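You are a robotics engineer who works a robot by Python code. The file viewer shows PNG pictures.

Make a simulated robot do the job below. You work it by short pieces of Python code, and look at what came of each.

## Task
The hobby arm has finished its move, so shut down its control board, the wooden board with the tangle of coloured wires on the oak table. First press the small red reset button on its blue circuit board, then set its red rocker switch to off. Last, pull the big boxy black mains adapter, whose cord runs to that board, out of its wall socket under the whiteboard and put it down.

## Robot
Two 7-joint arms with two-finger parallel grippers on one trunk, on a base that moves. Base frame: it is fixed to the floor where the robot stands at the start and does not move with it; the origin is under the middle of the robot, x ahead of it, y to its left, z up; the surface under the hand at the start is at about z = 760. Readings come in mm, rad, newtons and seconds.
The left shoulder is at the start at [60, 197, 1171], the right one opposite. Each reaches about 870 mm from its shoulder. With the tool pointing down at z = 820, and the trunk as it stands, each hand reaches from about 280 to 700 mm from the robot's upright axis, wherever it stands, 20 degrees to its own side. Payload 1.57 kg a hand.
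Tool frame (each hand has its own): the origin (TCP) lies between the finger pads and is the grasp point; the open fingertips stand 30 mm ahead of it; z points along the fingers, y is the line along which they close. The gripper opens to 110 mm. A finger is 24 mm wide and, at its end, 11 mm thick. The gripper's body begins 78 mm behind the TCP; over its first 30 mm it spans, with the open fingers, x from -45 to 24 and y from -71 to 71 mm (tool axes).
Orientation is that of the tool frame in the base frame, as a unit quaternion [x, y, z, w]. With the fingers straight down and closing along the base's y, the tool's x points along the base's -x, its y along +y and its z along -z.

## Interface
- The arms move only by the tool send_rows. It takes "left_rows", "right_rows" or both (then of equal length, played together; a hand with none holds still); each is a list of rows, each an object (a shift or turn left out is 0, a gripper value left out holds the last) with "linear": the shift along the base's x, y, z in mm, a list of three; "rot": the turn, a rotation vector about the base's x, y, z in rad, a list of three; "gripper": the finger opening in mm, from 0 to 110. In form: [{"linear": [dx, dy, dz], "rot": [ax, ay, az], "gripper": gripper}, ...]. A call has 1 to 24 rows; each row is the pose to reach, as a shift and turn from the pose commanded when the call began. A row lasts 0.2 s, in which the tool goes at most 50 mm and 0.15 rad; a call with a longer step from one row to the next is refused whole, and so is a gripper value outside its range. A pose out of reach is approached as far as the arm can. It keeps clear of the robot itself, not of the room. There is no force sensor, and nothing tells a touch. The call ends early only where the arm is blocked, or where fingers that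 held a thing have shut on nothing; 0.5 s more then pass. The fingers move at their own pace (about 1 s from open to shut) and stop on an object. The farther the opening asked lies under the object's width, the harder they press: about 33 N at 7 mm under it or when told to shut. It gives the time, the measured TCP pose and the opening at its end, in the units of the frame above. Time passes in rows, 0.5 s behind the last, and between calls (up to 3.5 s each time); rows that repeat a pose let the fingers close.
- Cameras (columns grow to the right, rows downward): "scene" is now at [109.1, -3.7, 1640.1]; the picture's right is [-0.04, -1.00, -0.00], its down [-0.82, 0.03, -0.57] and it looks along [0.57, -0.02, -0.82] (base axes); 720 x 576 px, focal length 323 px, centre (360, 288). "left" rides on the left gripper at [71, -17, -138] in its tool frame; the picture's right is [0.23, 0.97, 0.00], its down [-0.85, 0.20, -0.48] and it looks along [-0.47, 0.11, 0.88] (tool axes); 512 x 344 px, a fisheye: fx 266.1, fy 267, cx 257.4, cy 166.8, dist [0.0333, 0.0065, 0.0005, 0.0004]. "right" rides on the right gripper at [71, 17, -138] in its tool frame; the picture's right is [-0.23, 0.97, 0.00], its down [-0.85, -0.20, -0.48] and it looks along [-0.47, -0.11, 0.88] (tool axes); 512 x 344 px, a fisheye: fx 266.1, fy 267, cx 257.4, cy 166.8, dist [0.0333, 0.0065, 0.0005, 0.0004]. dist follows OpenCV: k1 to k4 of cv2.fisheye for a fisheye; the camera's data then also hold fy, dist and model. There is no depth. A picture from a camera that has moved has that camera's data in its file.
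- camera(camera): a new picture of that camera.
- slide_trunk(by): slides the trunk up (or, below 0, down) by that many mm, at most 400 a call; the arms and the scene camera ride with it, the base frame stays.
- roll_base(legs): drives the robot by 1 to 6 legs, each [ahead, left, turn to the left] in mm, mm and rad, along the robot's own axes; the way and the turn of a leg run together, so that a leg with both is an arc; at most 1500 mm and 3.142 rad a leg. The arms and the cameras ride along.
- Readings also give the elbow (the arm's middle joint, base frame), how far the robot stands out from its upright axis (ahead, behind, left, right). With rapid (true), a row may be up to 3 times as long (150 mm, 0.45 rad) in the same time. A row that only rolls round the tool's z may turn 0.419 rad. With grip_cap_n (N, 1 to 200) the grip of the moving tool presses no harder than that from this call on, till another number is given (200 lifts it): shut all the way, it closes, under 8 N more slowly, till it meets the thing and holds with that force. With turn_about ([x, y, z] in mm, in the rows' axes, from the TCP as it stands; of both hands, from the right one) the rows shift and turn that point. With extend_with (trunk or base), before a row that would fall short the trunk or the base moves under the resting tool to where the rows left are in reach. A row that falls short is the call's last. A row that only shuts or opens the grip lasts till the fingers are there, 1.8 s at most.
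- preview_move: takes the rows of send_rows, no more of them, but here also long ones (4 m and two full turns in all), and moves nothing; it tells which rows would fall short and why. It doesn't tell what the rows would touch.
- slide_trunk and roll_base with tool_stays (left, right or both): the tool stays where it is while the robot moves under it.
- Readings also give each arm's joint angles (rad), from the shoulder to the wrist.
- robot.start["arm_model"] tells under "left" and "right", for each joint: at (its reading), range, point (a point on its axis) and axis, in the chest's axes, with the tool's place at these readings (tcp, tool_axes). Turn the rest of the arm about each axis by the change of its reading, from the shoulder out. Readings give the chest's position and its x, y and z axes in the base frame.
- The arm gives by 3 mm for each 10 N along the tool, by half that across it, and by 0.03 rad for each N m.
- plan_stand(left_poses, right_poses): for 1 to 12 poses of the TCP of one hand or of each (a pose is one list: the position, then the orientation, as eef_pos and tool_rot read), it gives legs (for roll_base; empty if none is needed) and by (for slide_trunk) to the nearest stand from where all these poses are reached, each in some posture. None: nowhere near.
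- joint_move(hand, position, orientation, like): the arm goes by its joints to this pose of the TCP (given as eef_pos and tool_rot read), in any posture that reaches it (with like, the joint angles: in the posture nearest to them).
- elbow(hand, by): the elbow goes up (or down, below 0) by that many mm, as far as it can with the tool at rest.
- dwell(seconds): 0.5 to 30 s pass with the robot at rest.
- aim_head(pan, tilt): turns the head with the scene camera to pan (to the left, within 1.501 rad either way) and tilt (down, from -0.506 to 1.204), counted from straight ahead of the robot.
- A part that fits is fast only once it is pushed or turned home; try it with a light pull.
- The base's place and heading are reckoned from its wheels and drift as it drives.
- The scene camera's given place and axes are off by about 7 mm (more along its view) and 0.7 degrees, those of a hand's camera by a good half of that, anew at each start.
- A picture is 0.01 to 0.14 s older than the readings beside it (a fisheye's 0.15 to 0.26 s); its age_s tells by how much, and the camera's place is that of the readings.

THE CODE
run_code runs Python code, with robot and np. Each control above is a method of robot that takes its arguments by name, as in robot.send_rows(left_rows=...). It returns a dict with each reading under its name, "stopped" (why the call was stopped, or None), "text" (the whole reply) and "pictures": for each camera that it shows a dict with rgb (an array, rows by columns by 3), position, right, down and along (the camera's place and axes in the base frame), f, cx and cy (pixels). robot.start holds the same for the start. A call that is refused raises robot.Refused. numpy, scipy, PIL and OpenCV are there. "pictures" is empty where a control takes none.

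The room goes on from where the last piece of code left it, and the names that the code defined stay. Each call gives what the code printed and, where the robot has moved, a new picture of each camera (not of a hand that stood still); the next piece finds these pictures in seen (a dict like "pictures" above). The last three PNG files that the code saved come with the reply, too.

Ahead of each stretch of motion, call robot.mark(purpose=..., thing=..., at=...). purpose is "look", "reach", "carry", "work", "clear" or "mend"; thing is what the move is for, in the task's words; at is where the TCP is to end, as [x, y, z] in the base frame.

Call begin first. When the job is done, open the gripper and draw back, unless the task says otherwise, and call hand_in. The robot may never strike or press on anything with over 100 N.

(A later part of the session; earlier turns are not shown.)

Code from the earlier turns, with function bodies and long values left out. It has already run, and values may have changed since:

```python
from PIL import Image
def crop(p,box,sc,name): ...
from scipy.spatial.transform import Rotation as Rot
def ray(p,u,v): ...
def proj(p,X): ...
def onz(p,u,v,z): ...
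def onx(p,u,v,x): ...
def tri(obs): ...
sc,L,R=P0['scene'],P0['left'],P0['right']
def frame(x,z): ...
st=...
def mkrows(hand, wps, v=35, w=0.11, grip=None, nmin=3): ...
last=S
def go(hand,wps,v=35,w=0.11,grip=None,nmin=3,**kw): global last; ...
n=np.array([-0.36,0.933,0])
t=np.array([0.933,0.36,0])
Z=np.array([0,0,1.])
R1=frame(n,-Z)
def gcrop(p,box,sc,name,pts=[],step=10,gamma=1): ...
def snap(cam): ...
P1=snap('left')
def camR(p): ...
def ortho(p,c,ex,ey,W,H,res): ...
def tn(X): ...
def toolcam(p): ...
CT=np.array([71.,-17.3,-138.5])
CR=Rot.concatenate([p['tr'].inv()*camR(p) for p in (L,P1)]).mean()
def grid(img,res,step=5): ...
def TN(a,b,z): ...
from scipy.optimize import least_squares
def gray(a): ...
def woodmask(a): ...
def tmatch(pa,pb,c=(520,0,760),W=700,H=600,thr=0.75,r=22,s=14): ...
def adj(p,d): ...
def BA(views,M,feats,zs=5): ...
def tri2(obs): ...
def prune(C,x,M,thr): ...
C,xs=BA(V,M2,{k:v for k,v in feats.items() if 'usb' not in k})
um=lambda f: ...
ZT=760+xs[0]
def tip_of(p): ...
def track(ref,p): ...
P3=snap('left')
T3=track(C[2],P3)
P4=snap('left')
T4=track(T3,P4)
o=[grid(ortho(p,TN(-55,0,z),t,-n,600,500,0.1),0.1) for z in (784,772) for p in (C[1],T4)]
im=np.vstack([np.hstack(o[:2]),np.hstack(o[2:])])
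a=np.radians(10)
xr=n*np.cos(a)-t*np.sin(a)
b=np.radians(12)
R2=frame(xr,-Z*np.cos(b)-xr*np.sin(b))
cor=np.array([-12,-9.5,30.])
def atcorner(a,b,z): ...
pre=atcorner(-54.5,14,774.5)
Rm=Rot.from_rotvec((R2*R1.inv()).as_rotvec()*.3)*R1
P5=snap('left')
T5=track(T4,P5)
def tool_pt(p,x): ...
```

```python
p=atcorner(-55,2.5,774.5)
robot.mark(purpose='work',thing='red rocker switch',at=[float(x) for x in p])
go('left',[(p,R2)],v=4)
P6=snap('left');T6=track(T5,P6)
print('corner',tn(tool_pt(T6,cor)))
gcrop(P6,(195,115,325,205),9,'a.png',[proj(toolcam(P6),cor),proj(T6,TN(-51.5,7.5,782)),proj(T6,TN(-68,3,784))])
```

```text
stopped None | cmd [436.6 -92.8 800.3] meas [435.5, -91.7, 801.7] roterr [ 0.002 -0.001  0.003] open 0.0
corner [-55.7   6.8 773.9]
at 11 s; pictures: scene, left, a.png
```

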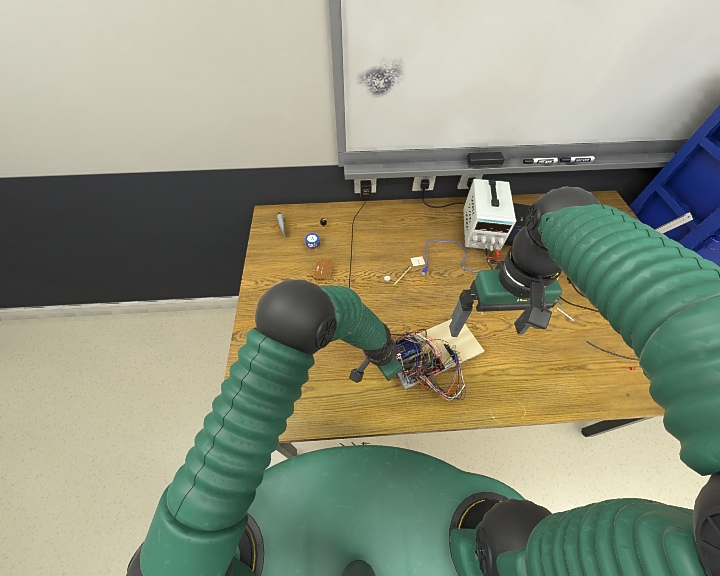

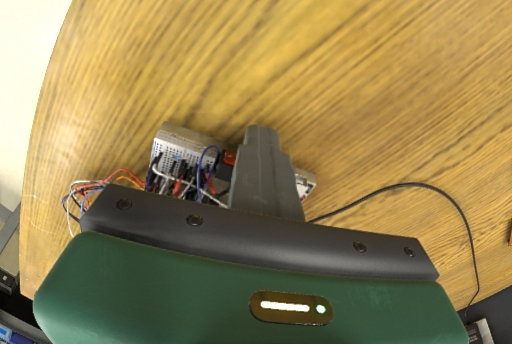

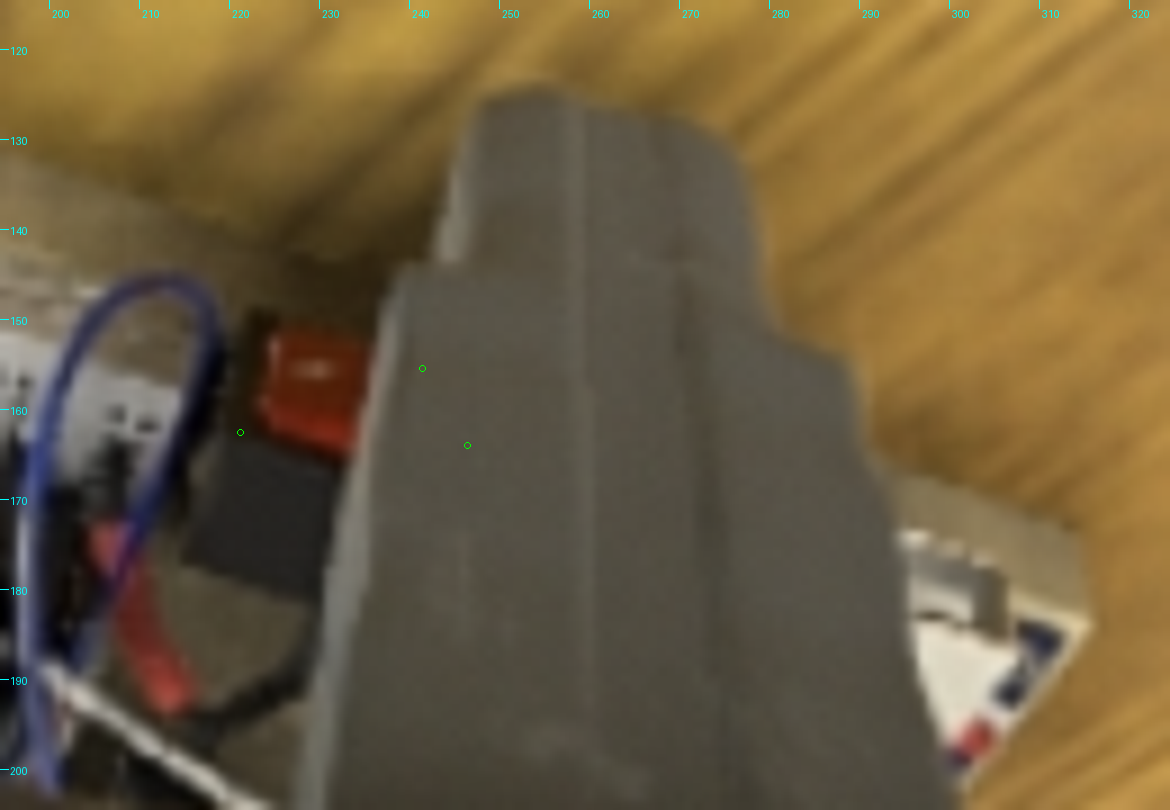

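```python
p=atcorner(-54.5,-0.5,774.5)
robot.mark(purpose='work',thing='red rocker switch',at=[float(x) for x in p])
go('left',[(p,R2)],v=4,nmin=2)
P7=snap('left');T7=track(T6,P7)
print('corner',tn(tool_pt(T7,cor)))
gcrop(P7,(145,115,325,215),7,'a.png',[proj(toolcam(P7),cor),proj(T7,TN(-51.5,7.5,782)),proj(T7,TN(-68,3,784))])
```

```text
stopped None | cmd [438.1 -95.4 800.3] meas [437.4, -95.2, 802.1] roterr [-0.    -0.002  0.002] open 0.0
corner [-54.9   1.9 774.7]
at 12 s; pictures: scene, left, a.png
```

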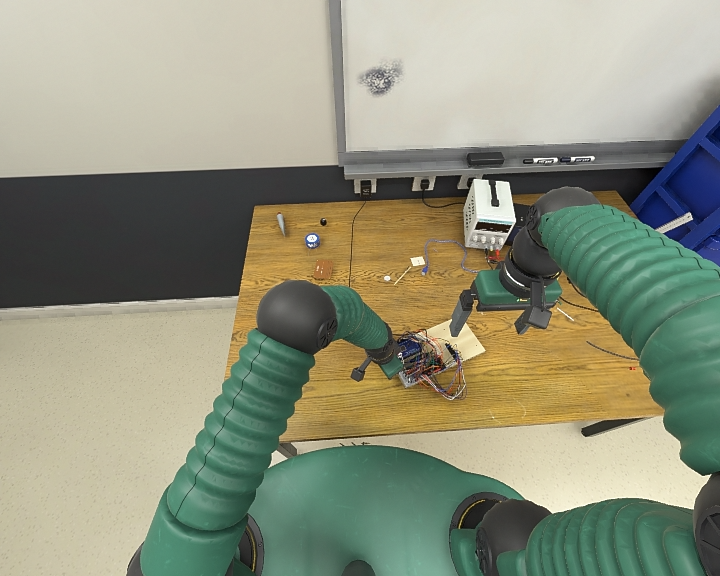

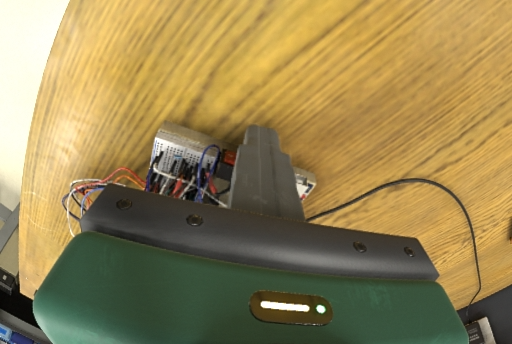

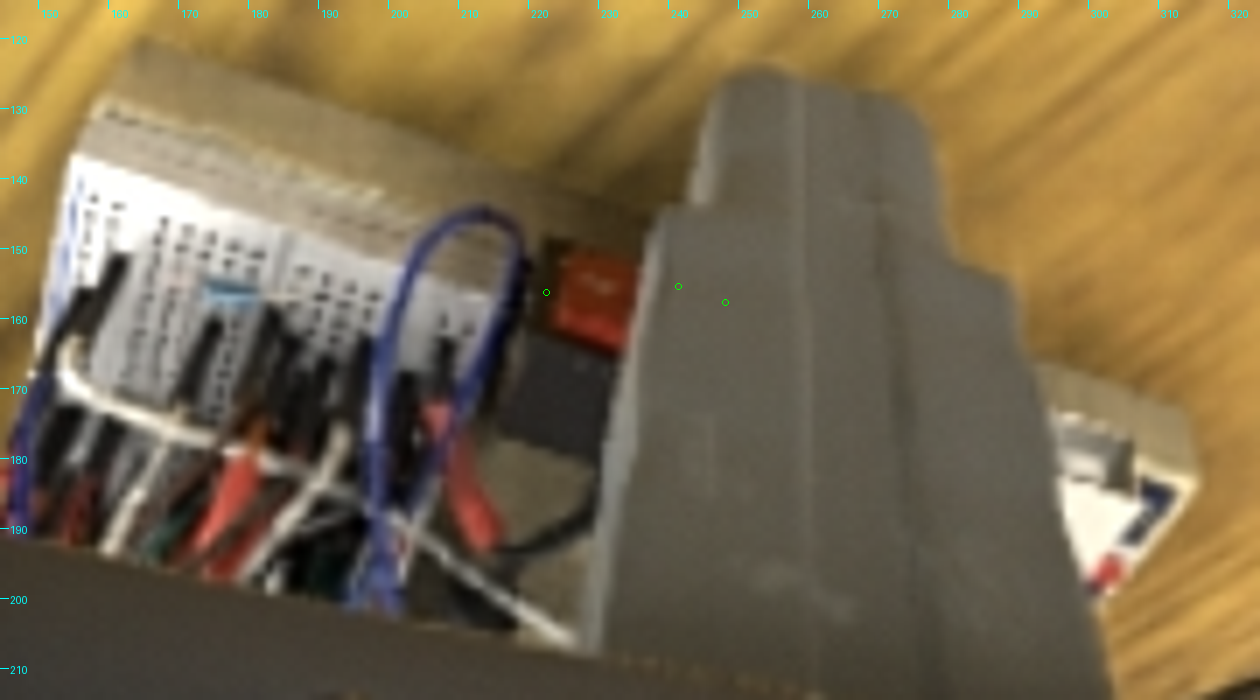

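```python
def cr(p,box,sc,g=1):
    a=(255*(p['rgb']/255.)**g).astype('u1');im=Image.fromarray(a).crop(box);return np.array(im.resize((im.width*sc,im.height*sc),Image.BICUBIC))
Image.fromarray(np.hstack([cr(P5,(208,150,238,185),14,.6),cr(P6,(214,143,244,178),14,.6),cr(P7,(214,143,244,178),14,.6)])).save('a.png')
s=snap('scene');r=snap('right')
Image.fromarray(np.hstack([cr(sc,(380,335,425,392),14),cr(s,(380,335,425,392),14)])).save('b.png')
Image.fromarray(np.hstack([cr(R,(290,70,350,135),11),cr(r,(290,70,350,135),11)])).save('c.png')
```

```text
at 12 s; pictures: a.png, b.png, c.png
```

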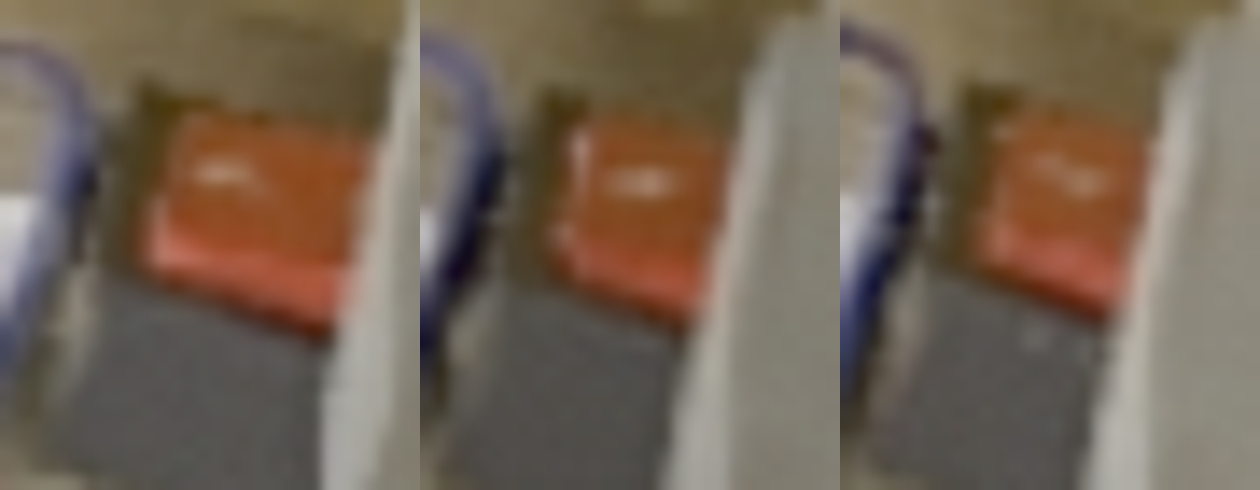

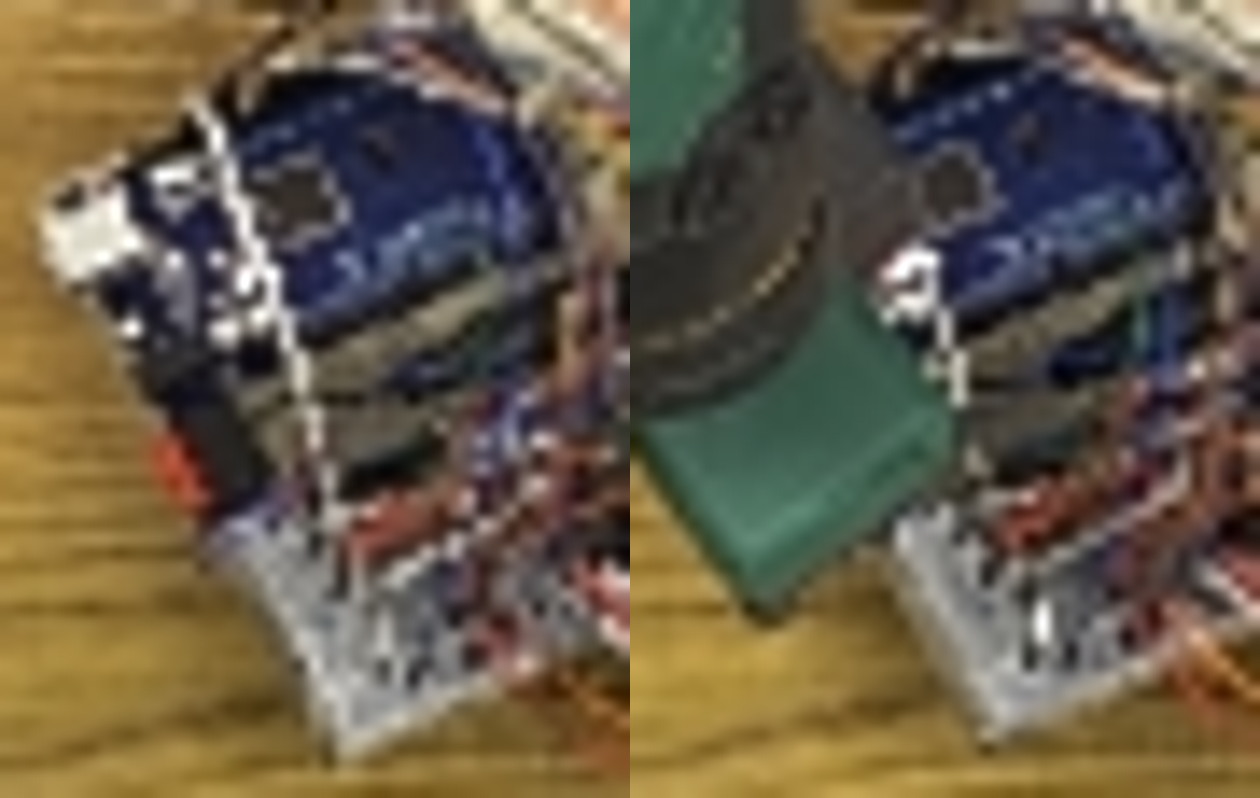

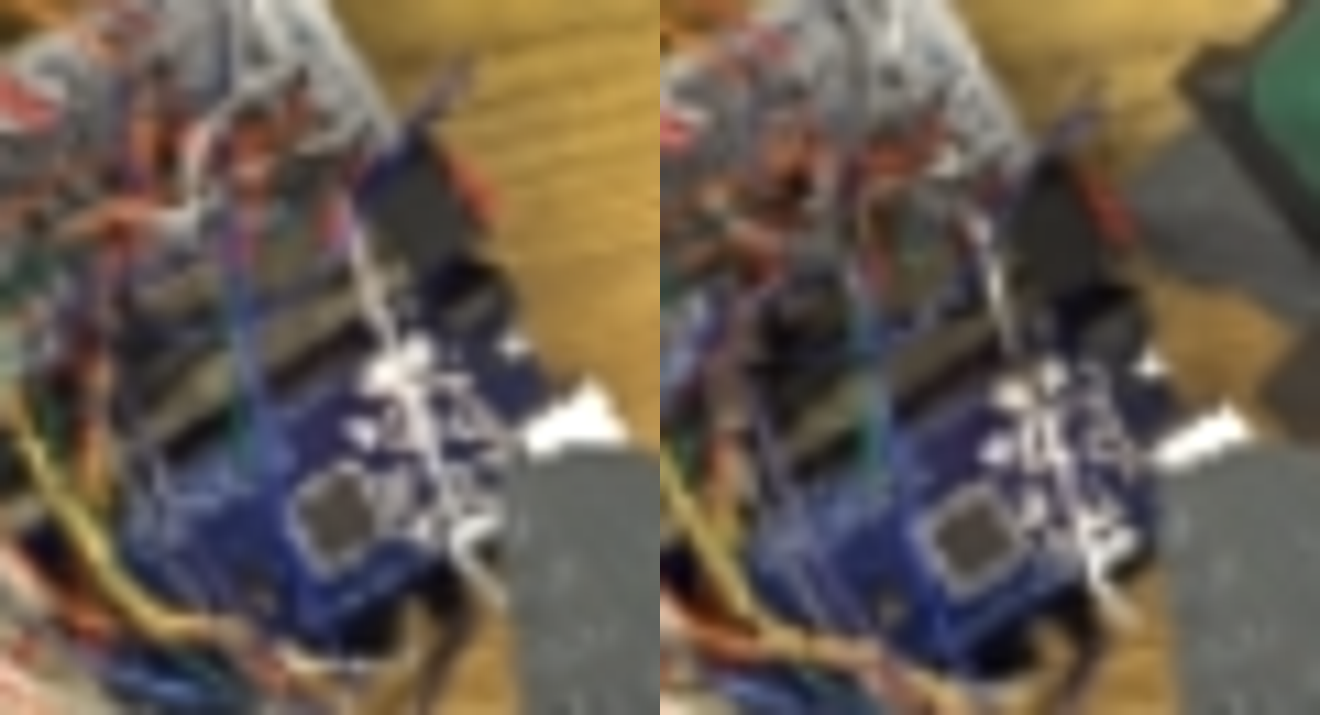

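```python
print('switch corner now',tn(onz(T7,221,162.2,784)),'before',tn(onz(T6,221,162.5,784)))
a=np.radians(3);xr=n*np.cos(a)-t*np.sin(a);b=np.radians(12)
R2=frame(xr,-Z*np.cos(b)-xr*np.sin(b))
p=atcorner(-51.8,-2.8,774.0)
robot.mark(purpose='work',thing='red rocker switch',at=[float(x) for x in p])
go('left',[(p,R2)],v=4,nmin=4)
P8=snap('left');T8=track(T7,P8)
print('corner',tn(tool_pt(T8,cor)))
gcrop(P8,(145,115,325,215),7,'a.png',[proj(toolcam(P8),cor),proj(T8,TN(-68,-1.5,784))],gamma=.7)
s=snap('scene');r=snap('right')
Image.fromarray(np.hstack([cr(s,(380,335,425,386),14),cr(r,(290,70,350,135),11)[:714]])).save('b.png')
```

```text
switch corner now [-67.4  -2.3 784. ] before [-68.2   3.  784. ]
stopped None | cmd [443.9 -96.6 799.8] meas [444.0, -96.4, 801.2] roterr [ 0.001 -0.002 -0.001] open 0.0
corner [-52.6  -1.1 773.3]
at 13 s; pictures: scene, left, a.png, b.png
```

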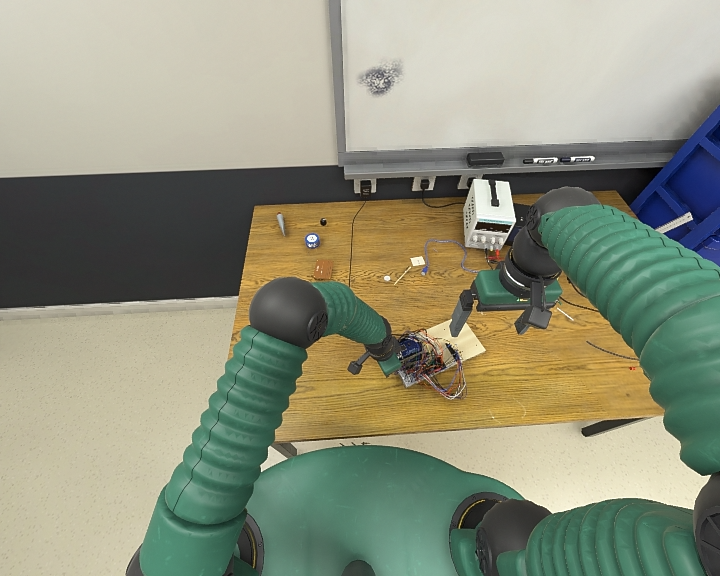

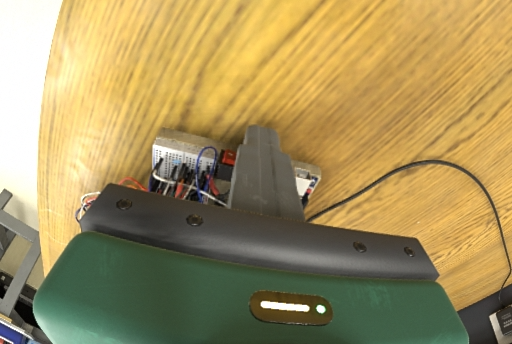

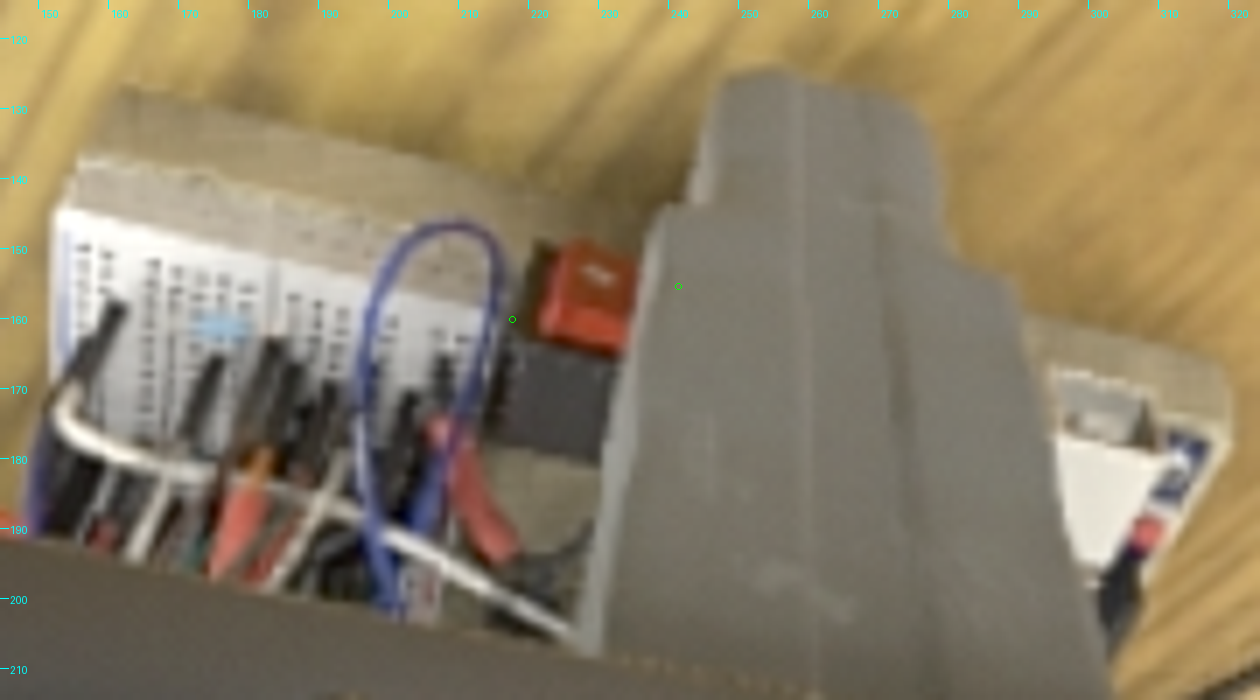

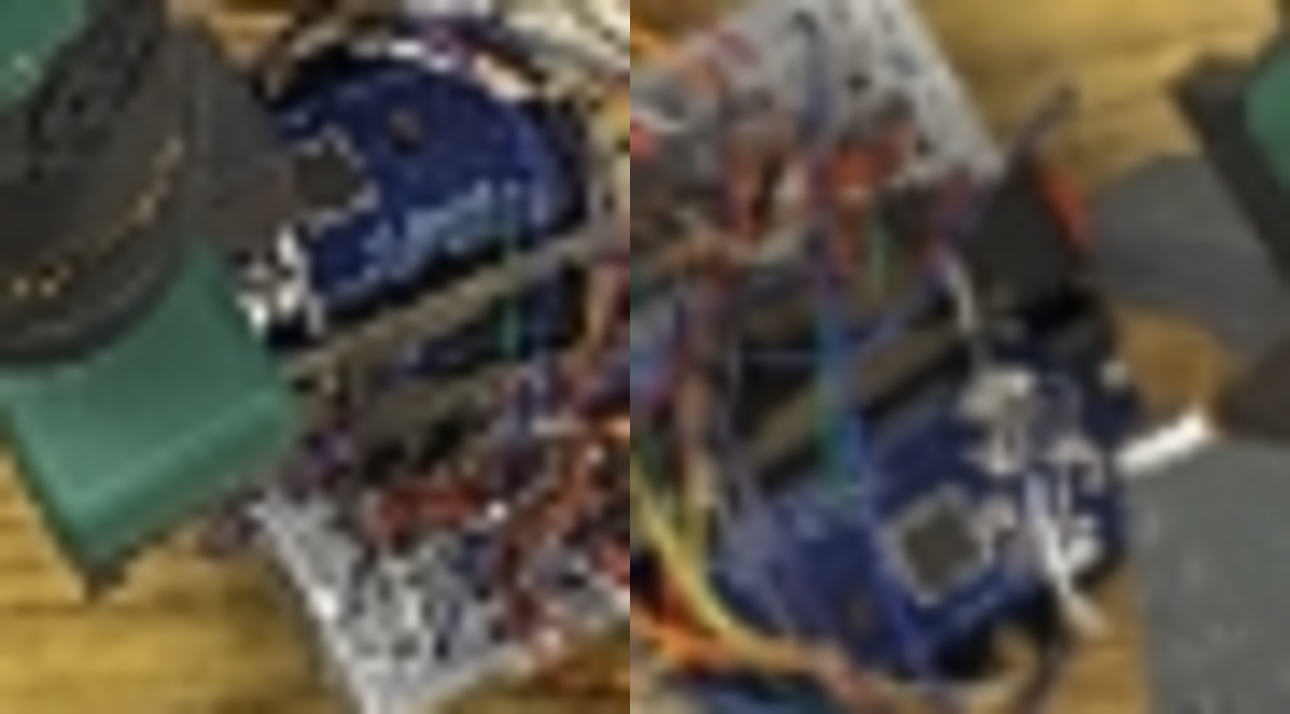

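```python
p=TN(15,35,885)
robot.mark(purpose='clear',thing='red rocker switch',at=[float(x) for x in p])
go('left',[(st['left'][0]+20*n+4*Z,R2),(st['left'][0]+26*n+40*Z+12*t,R2),(p,R2)],v=22)
P9=snap('left')
gcrop(P9,(110,100,270,220),7,'a.png')
gcrop(P1,(452,264,512,344),12,'b.png',gamma=.6)
s=snap('scene')
gcrop(s,(335,145,405,210),15,'c.png',gamma=.6)
print(last['text'])
```

```text
stopped None | cmd [490.4 -57.9 885. ] meas [490.3, -56.7, 887.6] roterr [-0.001 -0.     0.002] open 0.0
clock: 15.1
left_eef_pos: [490.3, -56.7, 887.6]
left_tool_rot: [0.54, 0.835, -0.057, 0.088]
left_opening: 0.0
left_joint angles: [-0.209, 0.843, 0.346, 1.719, -0.265, 0.461, -0.496]
left_elbow: [304.0, 133.8, 1352.1]
right_eef_pos: [375.5, -248.7, 1149.7]
right_tool_rot: [0.0, 1.0, 0.0, -0.001]
right_opening: 109.9
right_joint angles: [0.117, -0.054, -0.045, 2.028, -0.002, 1.168, -0.161]
right_elbow: [77.7, -199.6, 1483.0]
left joints allow a turn about the tool's z of: [3.142, -1.745]
trunk travel left (down, up): [-666.0, 324.0]
robot x, y, heading: [-4.1, -0.0, -0.0]
stands out: [544.0, 320.0, 308.0, 321.0]
chest position: [2.5, -1.2, 1169.0]
chest axes: [[1.0, 0.0, -0.0021], [0.0, 1.0, 0.0008], [0.0021, -0.0008, 1.0]]
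head pan, tilt: [-0.038, 0.965]
at 15 s; pictures: scene, left, a.png, b.png, c.png
```

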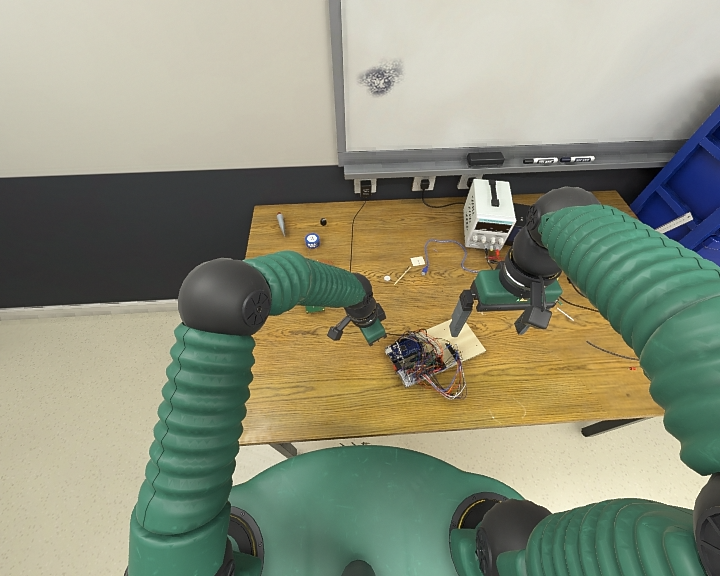

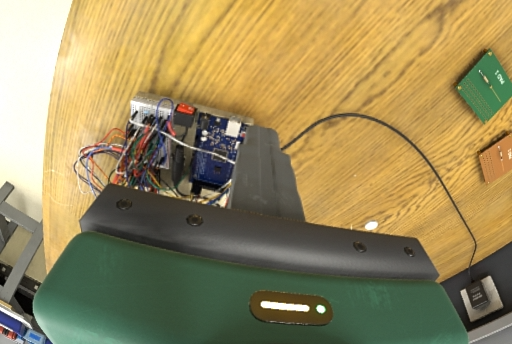

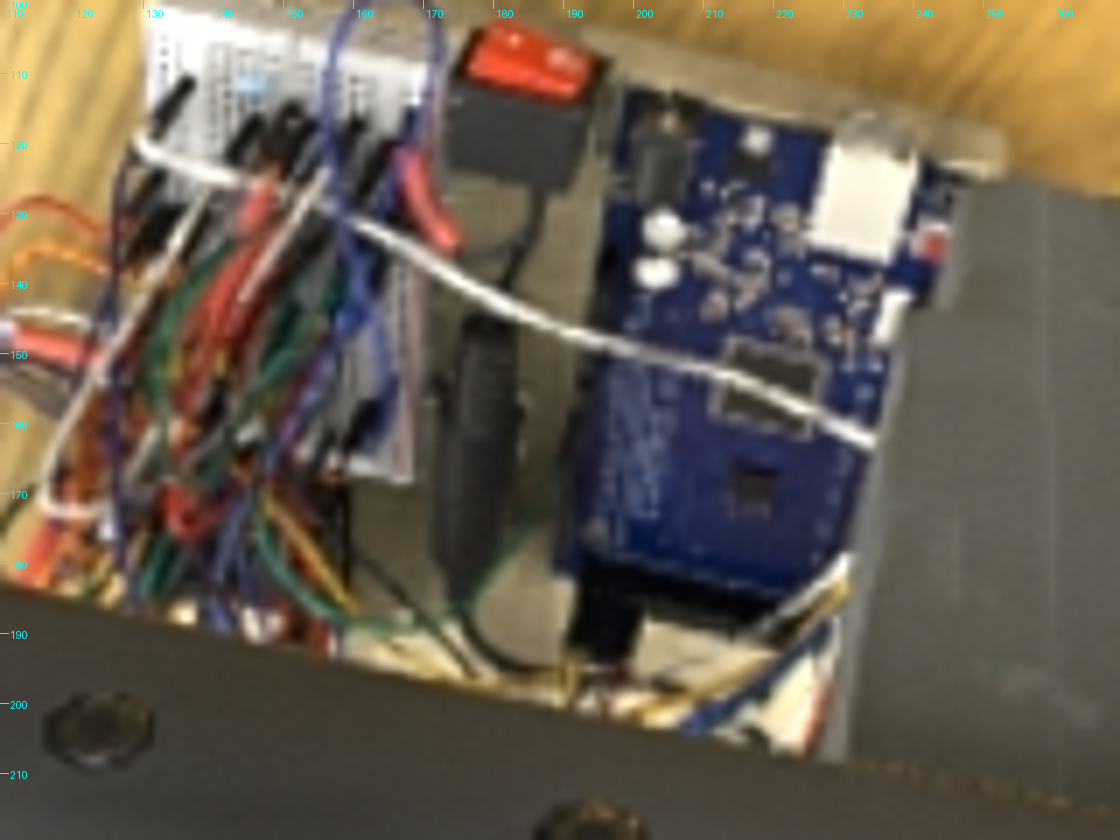

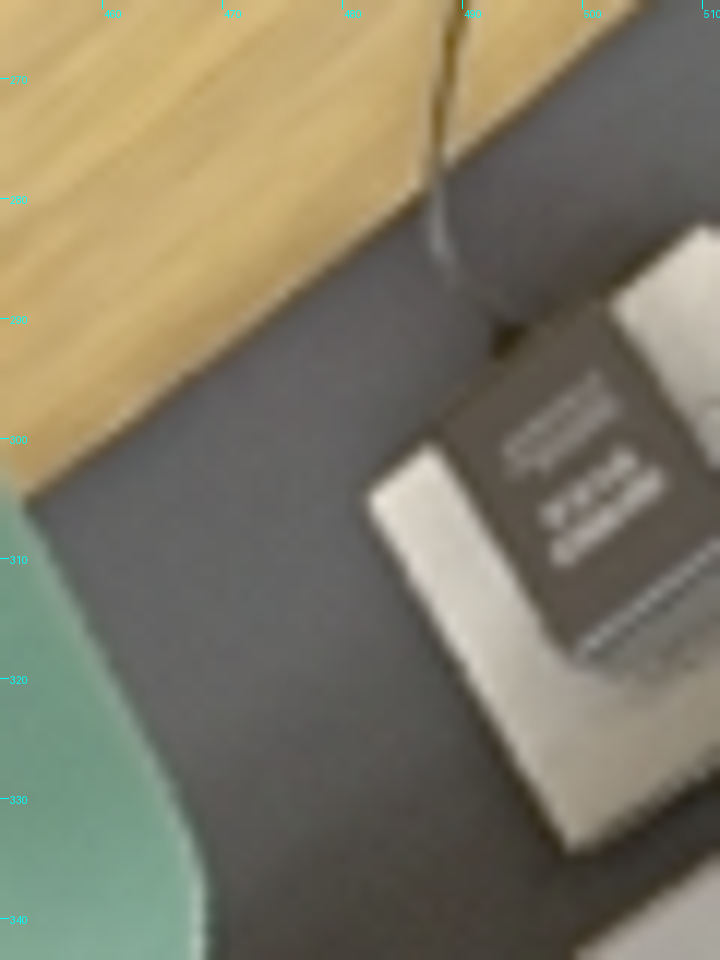

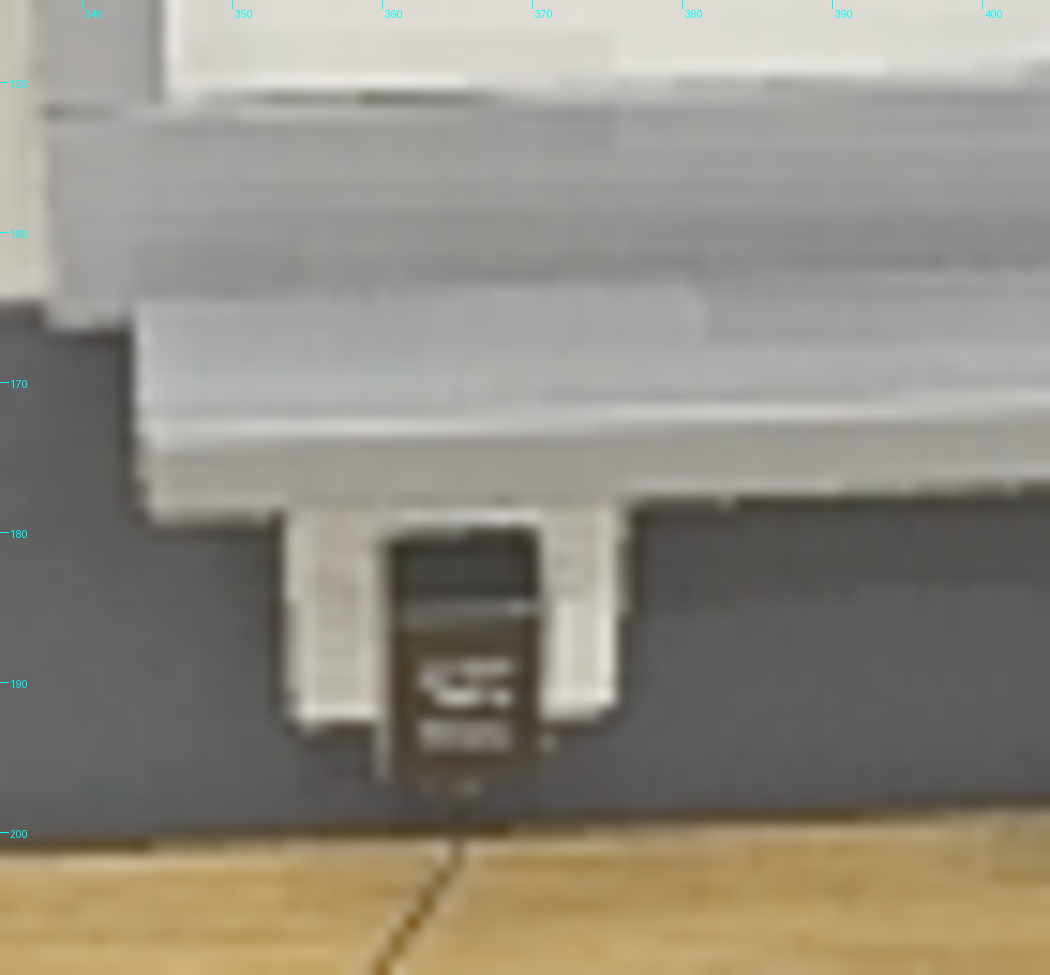

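```python
gcrop(P9,(447,262,512,344),12,'a.png',gamma=.6)
gcrop(s,(200,400,680,576),3,'b.png',step=20)
r=snap('right')
gcrop(r,(0,0,512,120),3,'c.png',step=20,gamma=.7)
for uv in [(214,446),(440,430),(660,415),(254,206),(365,200)]: print(uv,onz(s,*uv,755).round())
for uv in [(292,456),(585,433),(355,444)]: print(uv,onz(s,*uv,0).round())
for uv in [(43,150),(62,20),(470,268),(510,232)]: print(uv,onz(P9,*uv,755).round())
```

```text
(214, 446) [256. 355. 755.]
(440, 430) [ 271. -215.  755.]
(660, 415) [ 285. -797.  755.]
(254, 206) [1139.  386.  755.]
(365, 200) [1157.  -64.  755.]
(292, 456) [325. 298.   0.]
(585, 433) [  370. -1074.    -0.]
(355, 444) [364.  10.   0.]
(43, 150) [ 276. -336.  755.]
(62, 20) [ 268. -121.  755.]
(470, 268) [1177.  -78.  755.]
(510, 232) [1106.   54.  755.]
at 15 s; pictures: a.png, b.png, c.png
```

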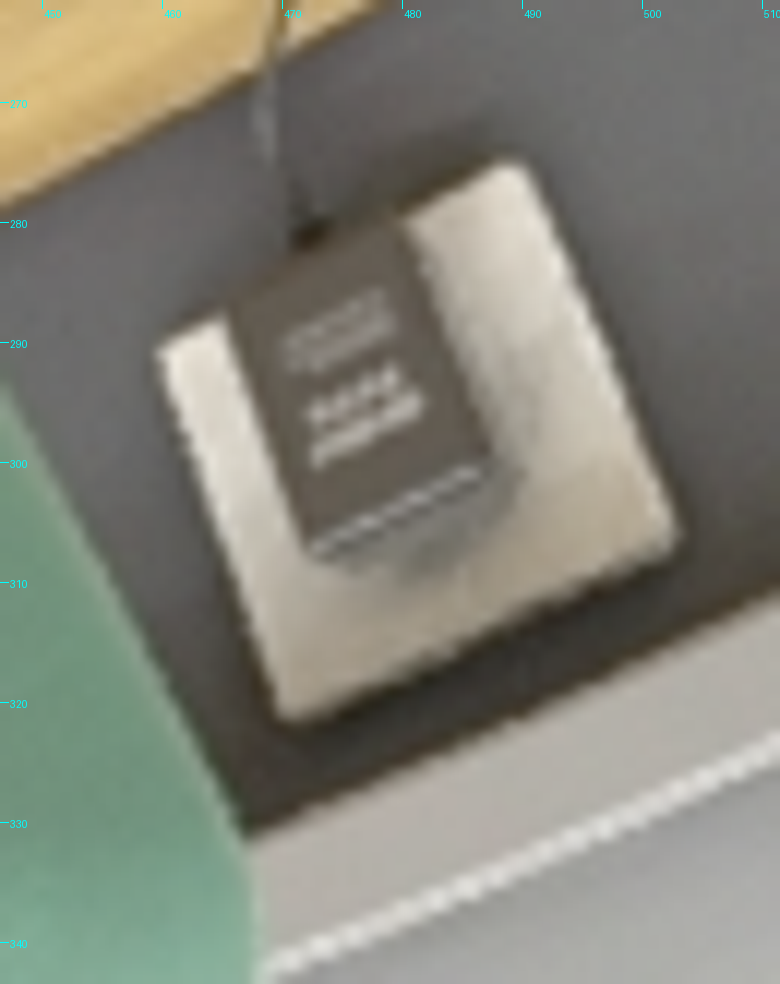

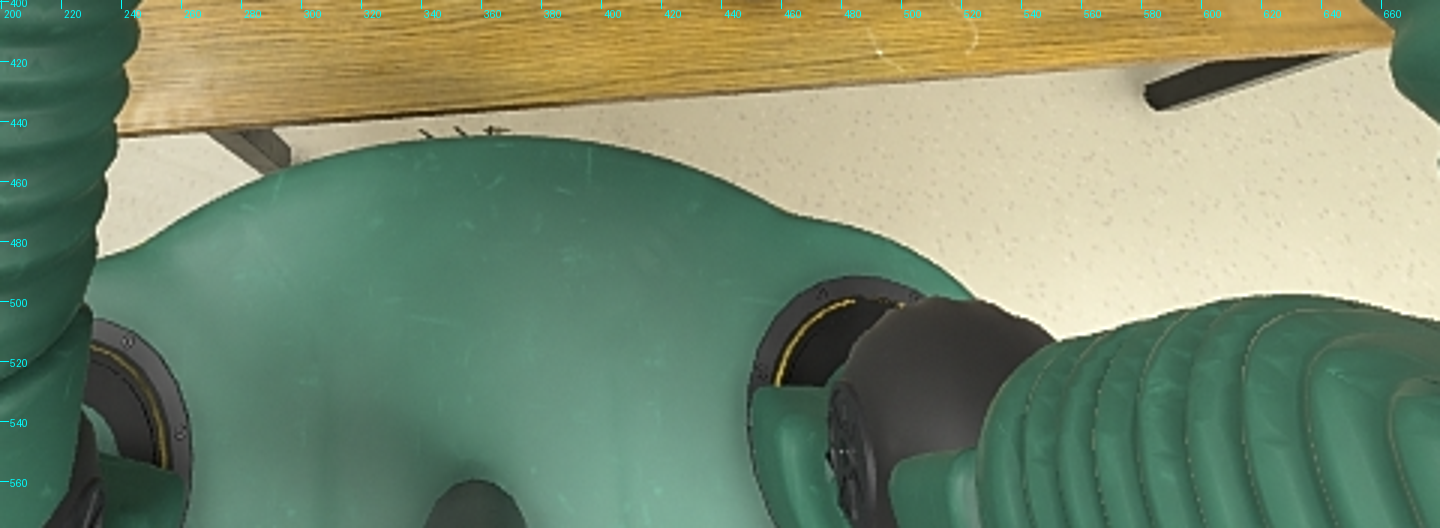

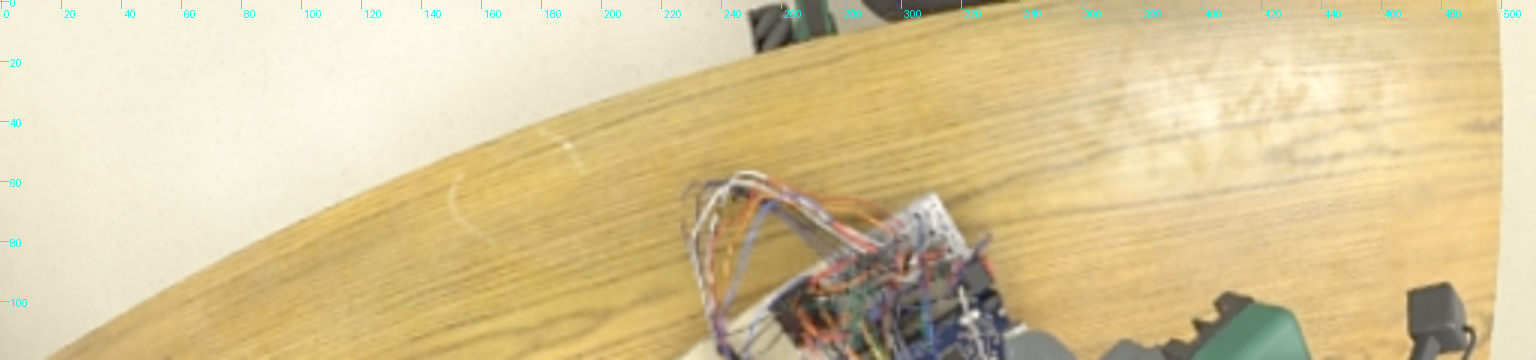

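```python
s5=dict(s);s5['cx']=359.5;s5['cy']=287.5
G={'plate_bl':((353.8,192.8),(489.5,274.5)),'plate_br':((375.3,192.3),(459.3,290.7)),'ad_tl':((360.2,185.5),(487.3,300.2)),'ad_tr':((370.6,185),(472,307.7)),'ad_bl':((360.5,196.5),(479.5,278.5)),'ad_br':((370.3,196.2),(464.6,286)),'tray':((365,172.8),(490,332.5)),'tray_lo':((365,178),(486,323))}
for k,(a,b) in G.items(): print(k,tri([(s5,*a),(P9,*b)]))
for uv in [(300,6),(320,3),(335,0),(288,0)]:
    print(uv,[onz(r,*uv,z).round() for z in (950,755,300)])
print([onz(r,*uv,100).round() for uv in [(251,17),(250,3),(278,10)]])
print([onz(s,360,445,z).round() for z in (1100,1050,1000)])
def Rp(deg,yaw=0):
    a=np.radians(deg);return Rot.from_rotvec([0,0,yaw])*frame([0,0,1],[np.cos(a),0,-np.sin(a)])
for d in (0,10,20):
    q=list(Rp(d).as_quat())
    o=robot.plan_stand(left_poses=[[1140,-65,850]+q,[1000,-65,850]+q]);print(d,o['text'])
```

```text
plate_bl (array([1130.6,  -27.4,  810.6]), [6.9, 6.9])
plate_br (array([1127.7, -110.2,  811.9]), [5.8, 5.8])
ad_tl (array([1097.2,  -50.9,  870. ]), [6.8, 6.8])
ad_tr (array([1098.2,  -89.1,  869.9]), [6.4, 6.4])
ad_bl (array([1102.2,  -51. ,  815.3]), [5.4, 5.4])
ad_br (array([1102.3,  -89.2,  814.7]), [5.9, 5.9])
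tray (array([1076.6,  -66.3,  939.1]), [6.2, 6.2])
tray_lo (array([1076.4,  -67.1,  917.6]), [6.9, 6.9])
(300, 6) [array([ 283., -176.,  950.]), array([ 271., -143.,  755.]), array([241., -66., 300.])]
(320, 3) [array([ 284., -151.,  950.]), array([ 271., -104.,  755.]), array([242.,   7., 300.])]
(335, 0) [array([ 283., -132.,  950.]), array([269., -73., 755.]), array([239.,  63., 300.])]
(288, 0) [array([ 273., -189.,  950.]), array([ 255., -163.,  755.]), array([ 212., -103.,  300.])]
[array([ 231., -244.,  100.]), array([ 172., -234.,  100.]), array([ 227., -127.,  100.])]
[array([ 192.,   -7., 1100.]), array([ 199.,   -7., 1050.]), array([ 207.,   -8., 1000.])]
0 legs: None
by: None
10 legs: None
by: None
20 legs: None
by: None
at 15 s; pictures: scene
```

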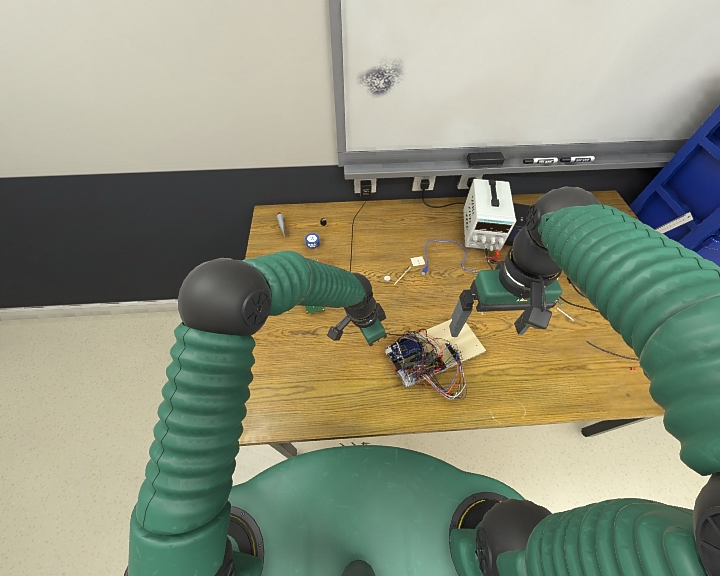

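```python
def Rp(deg,yaw=0):
    a=np.radians(deg);return Rot.from_rotvec([0,0,yaw])*frame([-np.sin(a),0,-np.cos(a)],[np.cos(a),0,-np.sin(a)])
for d in (15,25):
  for x in (900,1000,1060,1100,1130):
    q=[float(v) for v in Rp(d).as_quat()]
    o=robot.plan_stand(left_poses=[[x,-70,845]+q]);print(d,x,o['text'].replace('\n',' '))
o=robot.plan_stand(left_poses=[[1120,-70,845]+[float(v) for v in Rp(20).as_quat()],[1020,-70,845]+[float(v) for v in Rp(20).as_quat()],[900,-130,800]+[float(v) for v in Rp(85).as_quat()]]);print(o['text'])
print(robot.preview_move(left_rows=mkrows('left',[([700,60,930],Rp(20)),([1120,-70,845],Rp(20))]))['text'])
```

```text
15 900 legs: [[75.0, -75.0, 0.0], [0.0, 0.0, -0.524]] by: -100.0
15 1000 legs: [[75.0, -75.0, 0.0], [0.0, 0.0, -1.047]] by: -200.0
15 1060 legs: [[75.0, -75.0, 0.0], [0.0, 0.0, -1.047]] by: -200.0
15 1100 legs: None by: None
15 1130 legs: None by: None
25 900 legs: [[75.0, -75.0, 0.0], [0.0, 0.0, -0.524]] by: -100.0
25 1000 legs: [[75.0, -75.0, 0.0], [0.0, 0.0, -1.047]] by: -200.0
25 1060 legs: [[75.0, -75.0, 0.0], [0.0, 0.0, -1.047]] by: -200.0
25 1100 legs: None by: None
25 1130 legs: None by: None
legs: None
by: None
left hand would fall short: row 16, 17, 18, 19, 20, 21, 22, 23, 24 (row 16: the arm is stretched; short by 18.0 mm and 0.0 rad; no clear posture reaches the last pose from here; it does with the base 318.0 mm ahead and -318.0 to the left; with extend_with the robot looks for a place from which the rows are in reach)
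at 15 s; pictures: scene
```

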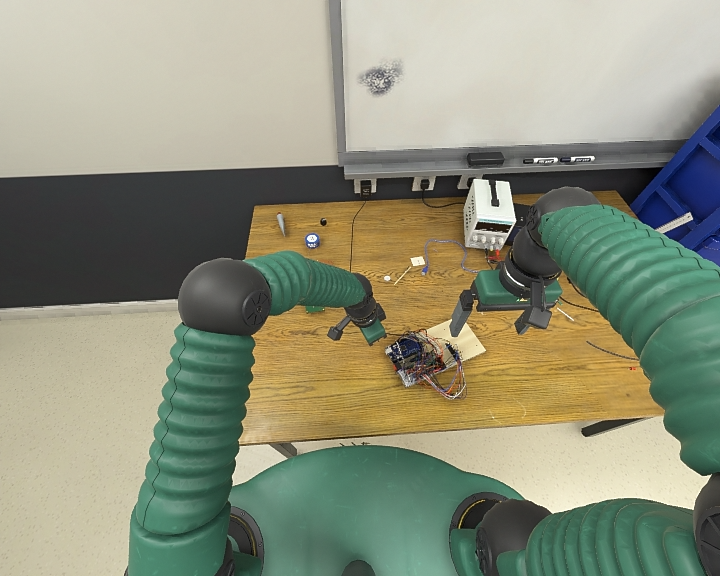

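```python
def ps(hand,poses):
    o=robot.plan_stand(**{hand+'_poses':[[float(v) for v in p]+[float(v) for v in r.as_quat()] for p,r in poses]});return o['text'].replace('\n',' ')
print(ps('left',[([-1100,70,845],Rp(15,np.pi))]))
print(ps('left',[([-100,1300,845],Rp(15,np.pi/2))]))
print(ps('left',[([1000,900,845],Rp(15))]))
for h in('left','right'):
  for d in (0,10,20):
    for x in (1080,1100,1120): print(h,d,x,ps(h,[([x,-70,845],Rp(d))]))
print(ps('left',[([1100,-70,1200],Rp(0))]),ps('left',[([1200,-70,1200],Rp(0))]),ps('left',[([1200,-300,1200],Rp(0))]))
```

```text
legs: [[-525.0, -150.0, 0.0]] by: 0.0
legs: [[-75.0, 450.0, 0.0]] by: 0.0
legs: [[300.0, 600.0, 0.0]] by: 0.0
left 0 1080 legs: [[75.0, -75.0, 0.0], [0.0, 0.0, -1.047]] by: -200.0
left 0 1100 legs: None by: None
left 0 1120 legs: None by: None
left 10 1080 legs: [[75.0, -75.0, 0.0], [0.0, 0.0, -1.047]] by: -200.0
left 10 1100 legs: None by: None
left 10 1120 legs: None by: None
left 20 1080 legs: [[75.0, -75.0, 0.0], [0.0, 0.0, -1.047]] by: -200.0
left 20 1100 legs: None by: None
left 20 1120 legs: None by: None
right 0 1080 legs: [[675.0, 525.0, 0.0]] by: -100.0
right 0 1100 legs: [[675.0, 525.0, 0.0]] by: -100.0
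right 0 1120 legs: [[675.0, 525.0, 0.0]] by: -100.0
right 10 1080 legs: [[675.0, 525.0, 0.0]] by: 0.0
right 10 1100 legs: [[675.0, 525.0, 0.0]] by: -100.0
right 10 1120 legs: [[675.0, 525.0, 0.0]] by: -100.0
right 20 1080 legs: [[675.0, 525.0, 0.0]] by: 0.0
right 20 1100 legs: [[675.0, 525.0, 0.0]] by: 0.0
right 20 1120 legs: [[675.0, 525.0, 0.0]] by: 0.0
legs: [[225.0, -150.0, 0.0], [0.0, 0.0, -0.524]] by: 200.0 legs: [[525.0, 300.0, 0.0], [0.0, 0.0, -1.571]] by: 200.0 legs: [[300.0, -450.0, 0.0], [0.0, 0.0, -0.524]] by: 200.0
at 15 s; pictures: scene
```

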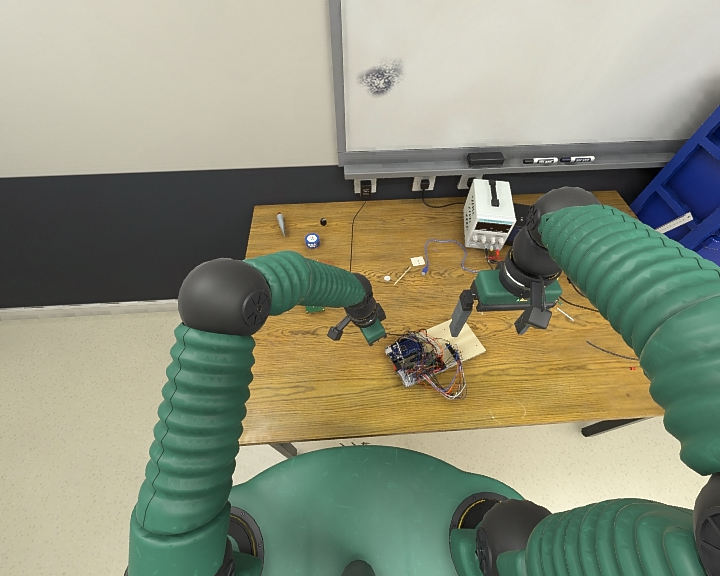

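```python
def track2(ref,p,c,W,H,thr=.7,extra=[]):
    m=tmatch(ref,p,c=c,W=W,H=H,thr=thr)
    X=[onz(ref,*a,ZT) for a,b in m]+[e[0] for e in extra];U=[b for a,b in m]+[np.array(e[1]) for e in extra]
    s_=least_squares(lambda d:np.concatenate([proj(q,x)-b for q in [adj(p,d)] for x,b in zip(X,U)]+[d[:3]/7*.3,d[3:]/.012*.3]),np.zeros(6),loss='cauchy',f_scale=.4,x_scale=[1,1,1,.003,.003,.003])
    print(len(m),s_.x.round(4),np.median(abs(s_.fun)))
    return s_.x
d9=track2(C[1],P9,(600,50,ZT),600,700);T9=adj(P9,d9)
ds=track2(C[0],sc,(520,50,ZT),800,600,thr=.6)
ds2=track2(C[1],sc,(600,50,ZT),700,700,thr=.6)
for d in (ds,ds2):
    s6=adj(s5,d)
    for k,(a,b) in G.items(): print(k,tri([(s6,*a),(T9,*b)]))
    print('back edge',onz(s6,365,200,ZT).round(),onz(s6,254,205.5,ZT).round(),onz(s6,615,190.5,ZT).round(),onz(T9,468,267.5,ZT).round(),'front',onz(s6,360,435.5,ZT).round(),'floor',onz(s6,120,313,0).round())
```

```text
216 [-5.8472  1.0398 -5.1283 -0.0049 -0.006   0.0018] 0.08948542242731605
240 [ 5.816   2.0894  9.6957 -0.0044  0.0042 -0.0116] 0.050816779626785546
180 [ 7.4233 -4.7065  9.9376  0.003   0.0059 -0.0111] 0.06827419531092005
plate_bl (array([1152.4,  -34.9,  801.4]), [0.3, 0.3])
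plate_br (array([1150.1, -120.2,  802.7]), [0.1, 0.1])
ad_tl (array([1117.5,  -58.7,  863. ]), [0.7, 0.7])
ad_tr (array([1118.8,  -97.9,  862.9]), [0.6, 0.6])
ad_bl (array([1124. ,  -59.1,  805.9]), [0.8, 0.8])
ad_br (array([1124.7,  -98.6,  805.1]), [0.1, 0.1])
tray (array([1094.8,  -73.8,  934.9]), [0.4, 0.4])
tray_lo (array([1095.4,  -74.9,  912.4]), [1.0, 1.0])
back edge [1163.  -81.  754.] [1151.  372.  754.] [ 1175. -1147.   754.] [1163.  -80.  754.] front [269. -15. 754.] floor [1128. 1346.    0.]
plate_bl (array([1149.7,  -34.8,  802.2]), [0.3, 0.3])
plate_br (array([1146.5, -119.6,  803.6]), [0.3, 0.3])
ad_tl (array([1115.2,  -58.7,  863.4]), [0.3, 0.3])
ad_tr (array([1116. ,  -97.8,  863.4]), [0.2, 0.2])
ad_bl (array([1121.4,  -58.9,  806.6]), [0.9, 0.9])
ad_br (array([1121.6,  -98.1,  805.9]), [0.1, 0.1])
tray (array([1092.8,  -74.1,  935. ]), [0.2, 0.2])
tray_lo (array([1093.3,  -75.1,  912.6]), [0.5, 0.5])
back edge [1161.  -80.  754.] [1152.  373.  754.] [ 1164. -1134.   754.] [1163.  -80.  754.] front [269. -15. 754.] floor [1131. 1359.    0.]
at 15 s; pictures: none, as the robot has not moved
```

```python
robot.mark(purpose='reach',thing='big boxy black mains adapter',at=[600,-60,905])
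go('left',[([600,-60,905],Rp(85))],grip=70)
print(last['left_joint angles'])
th=-1.187;dw=np.array([90,-122.])
leg=[float(dw@[np.cos(th),np.sin(th)]),float(dw@[-np.sin(th),np.cos(th)]),0]
last=robot.roll_base(legs=[[0,0,th],leg],tool_stays='left');print(last['text'])
```

```text
stopped None | cmd [600. -60. 905.] meas [600.8, -60.5, 906.9] roterr [ 0.    -0.001  0.   ] open 69.4
[-0.478, 1.101, -0.035, 1.011, -0.009, 0.951, 0.469]
clock: 31.7
left_eef_pos: [602.0, -46.1, 907.1]
left_tool_rot: [-0.012, 0.999, -0.002, 0.043]
left_opening: 69.4
left_joint angles: [1.286, 0.443, -0.084, 2.407, 0.258, 0.215, -0.415]
left_elbow: [458.5, -80.6, 1436.6]
right_eef_pos: [8.9, -564.3, 1149.8]
right_tool_rot: [0.553, 0.833, 0.0, -0.002]
right_opening: 109.9
right_joint angles: [0.117, -0.049, -0.045, 2.025, -0.003, 1.168, -0.161]
right_elbow: [-62.5, -272.6, 1484.4]
trunk travel left (down, up): [-666.0, 324.0]
robot x, y, heading: [90.9, -118.4, -1.181]
stands out: [420.0, 309.0, 541.0, 319.0]
chest position: [93.2, -121.5, 1169.6]
chest axes: [[0.3882, -0.9216, -0.0005], [0.9216, 0.3882, -0.001], [0.0011, -0.0001, 1.0]]
head pan, tilt: [-0.038, 0.965]
at 32 s; pictures: scene, right, left
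```

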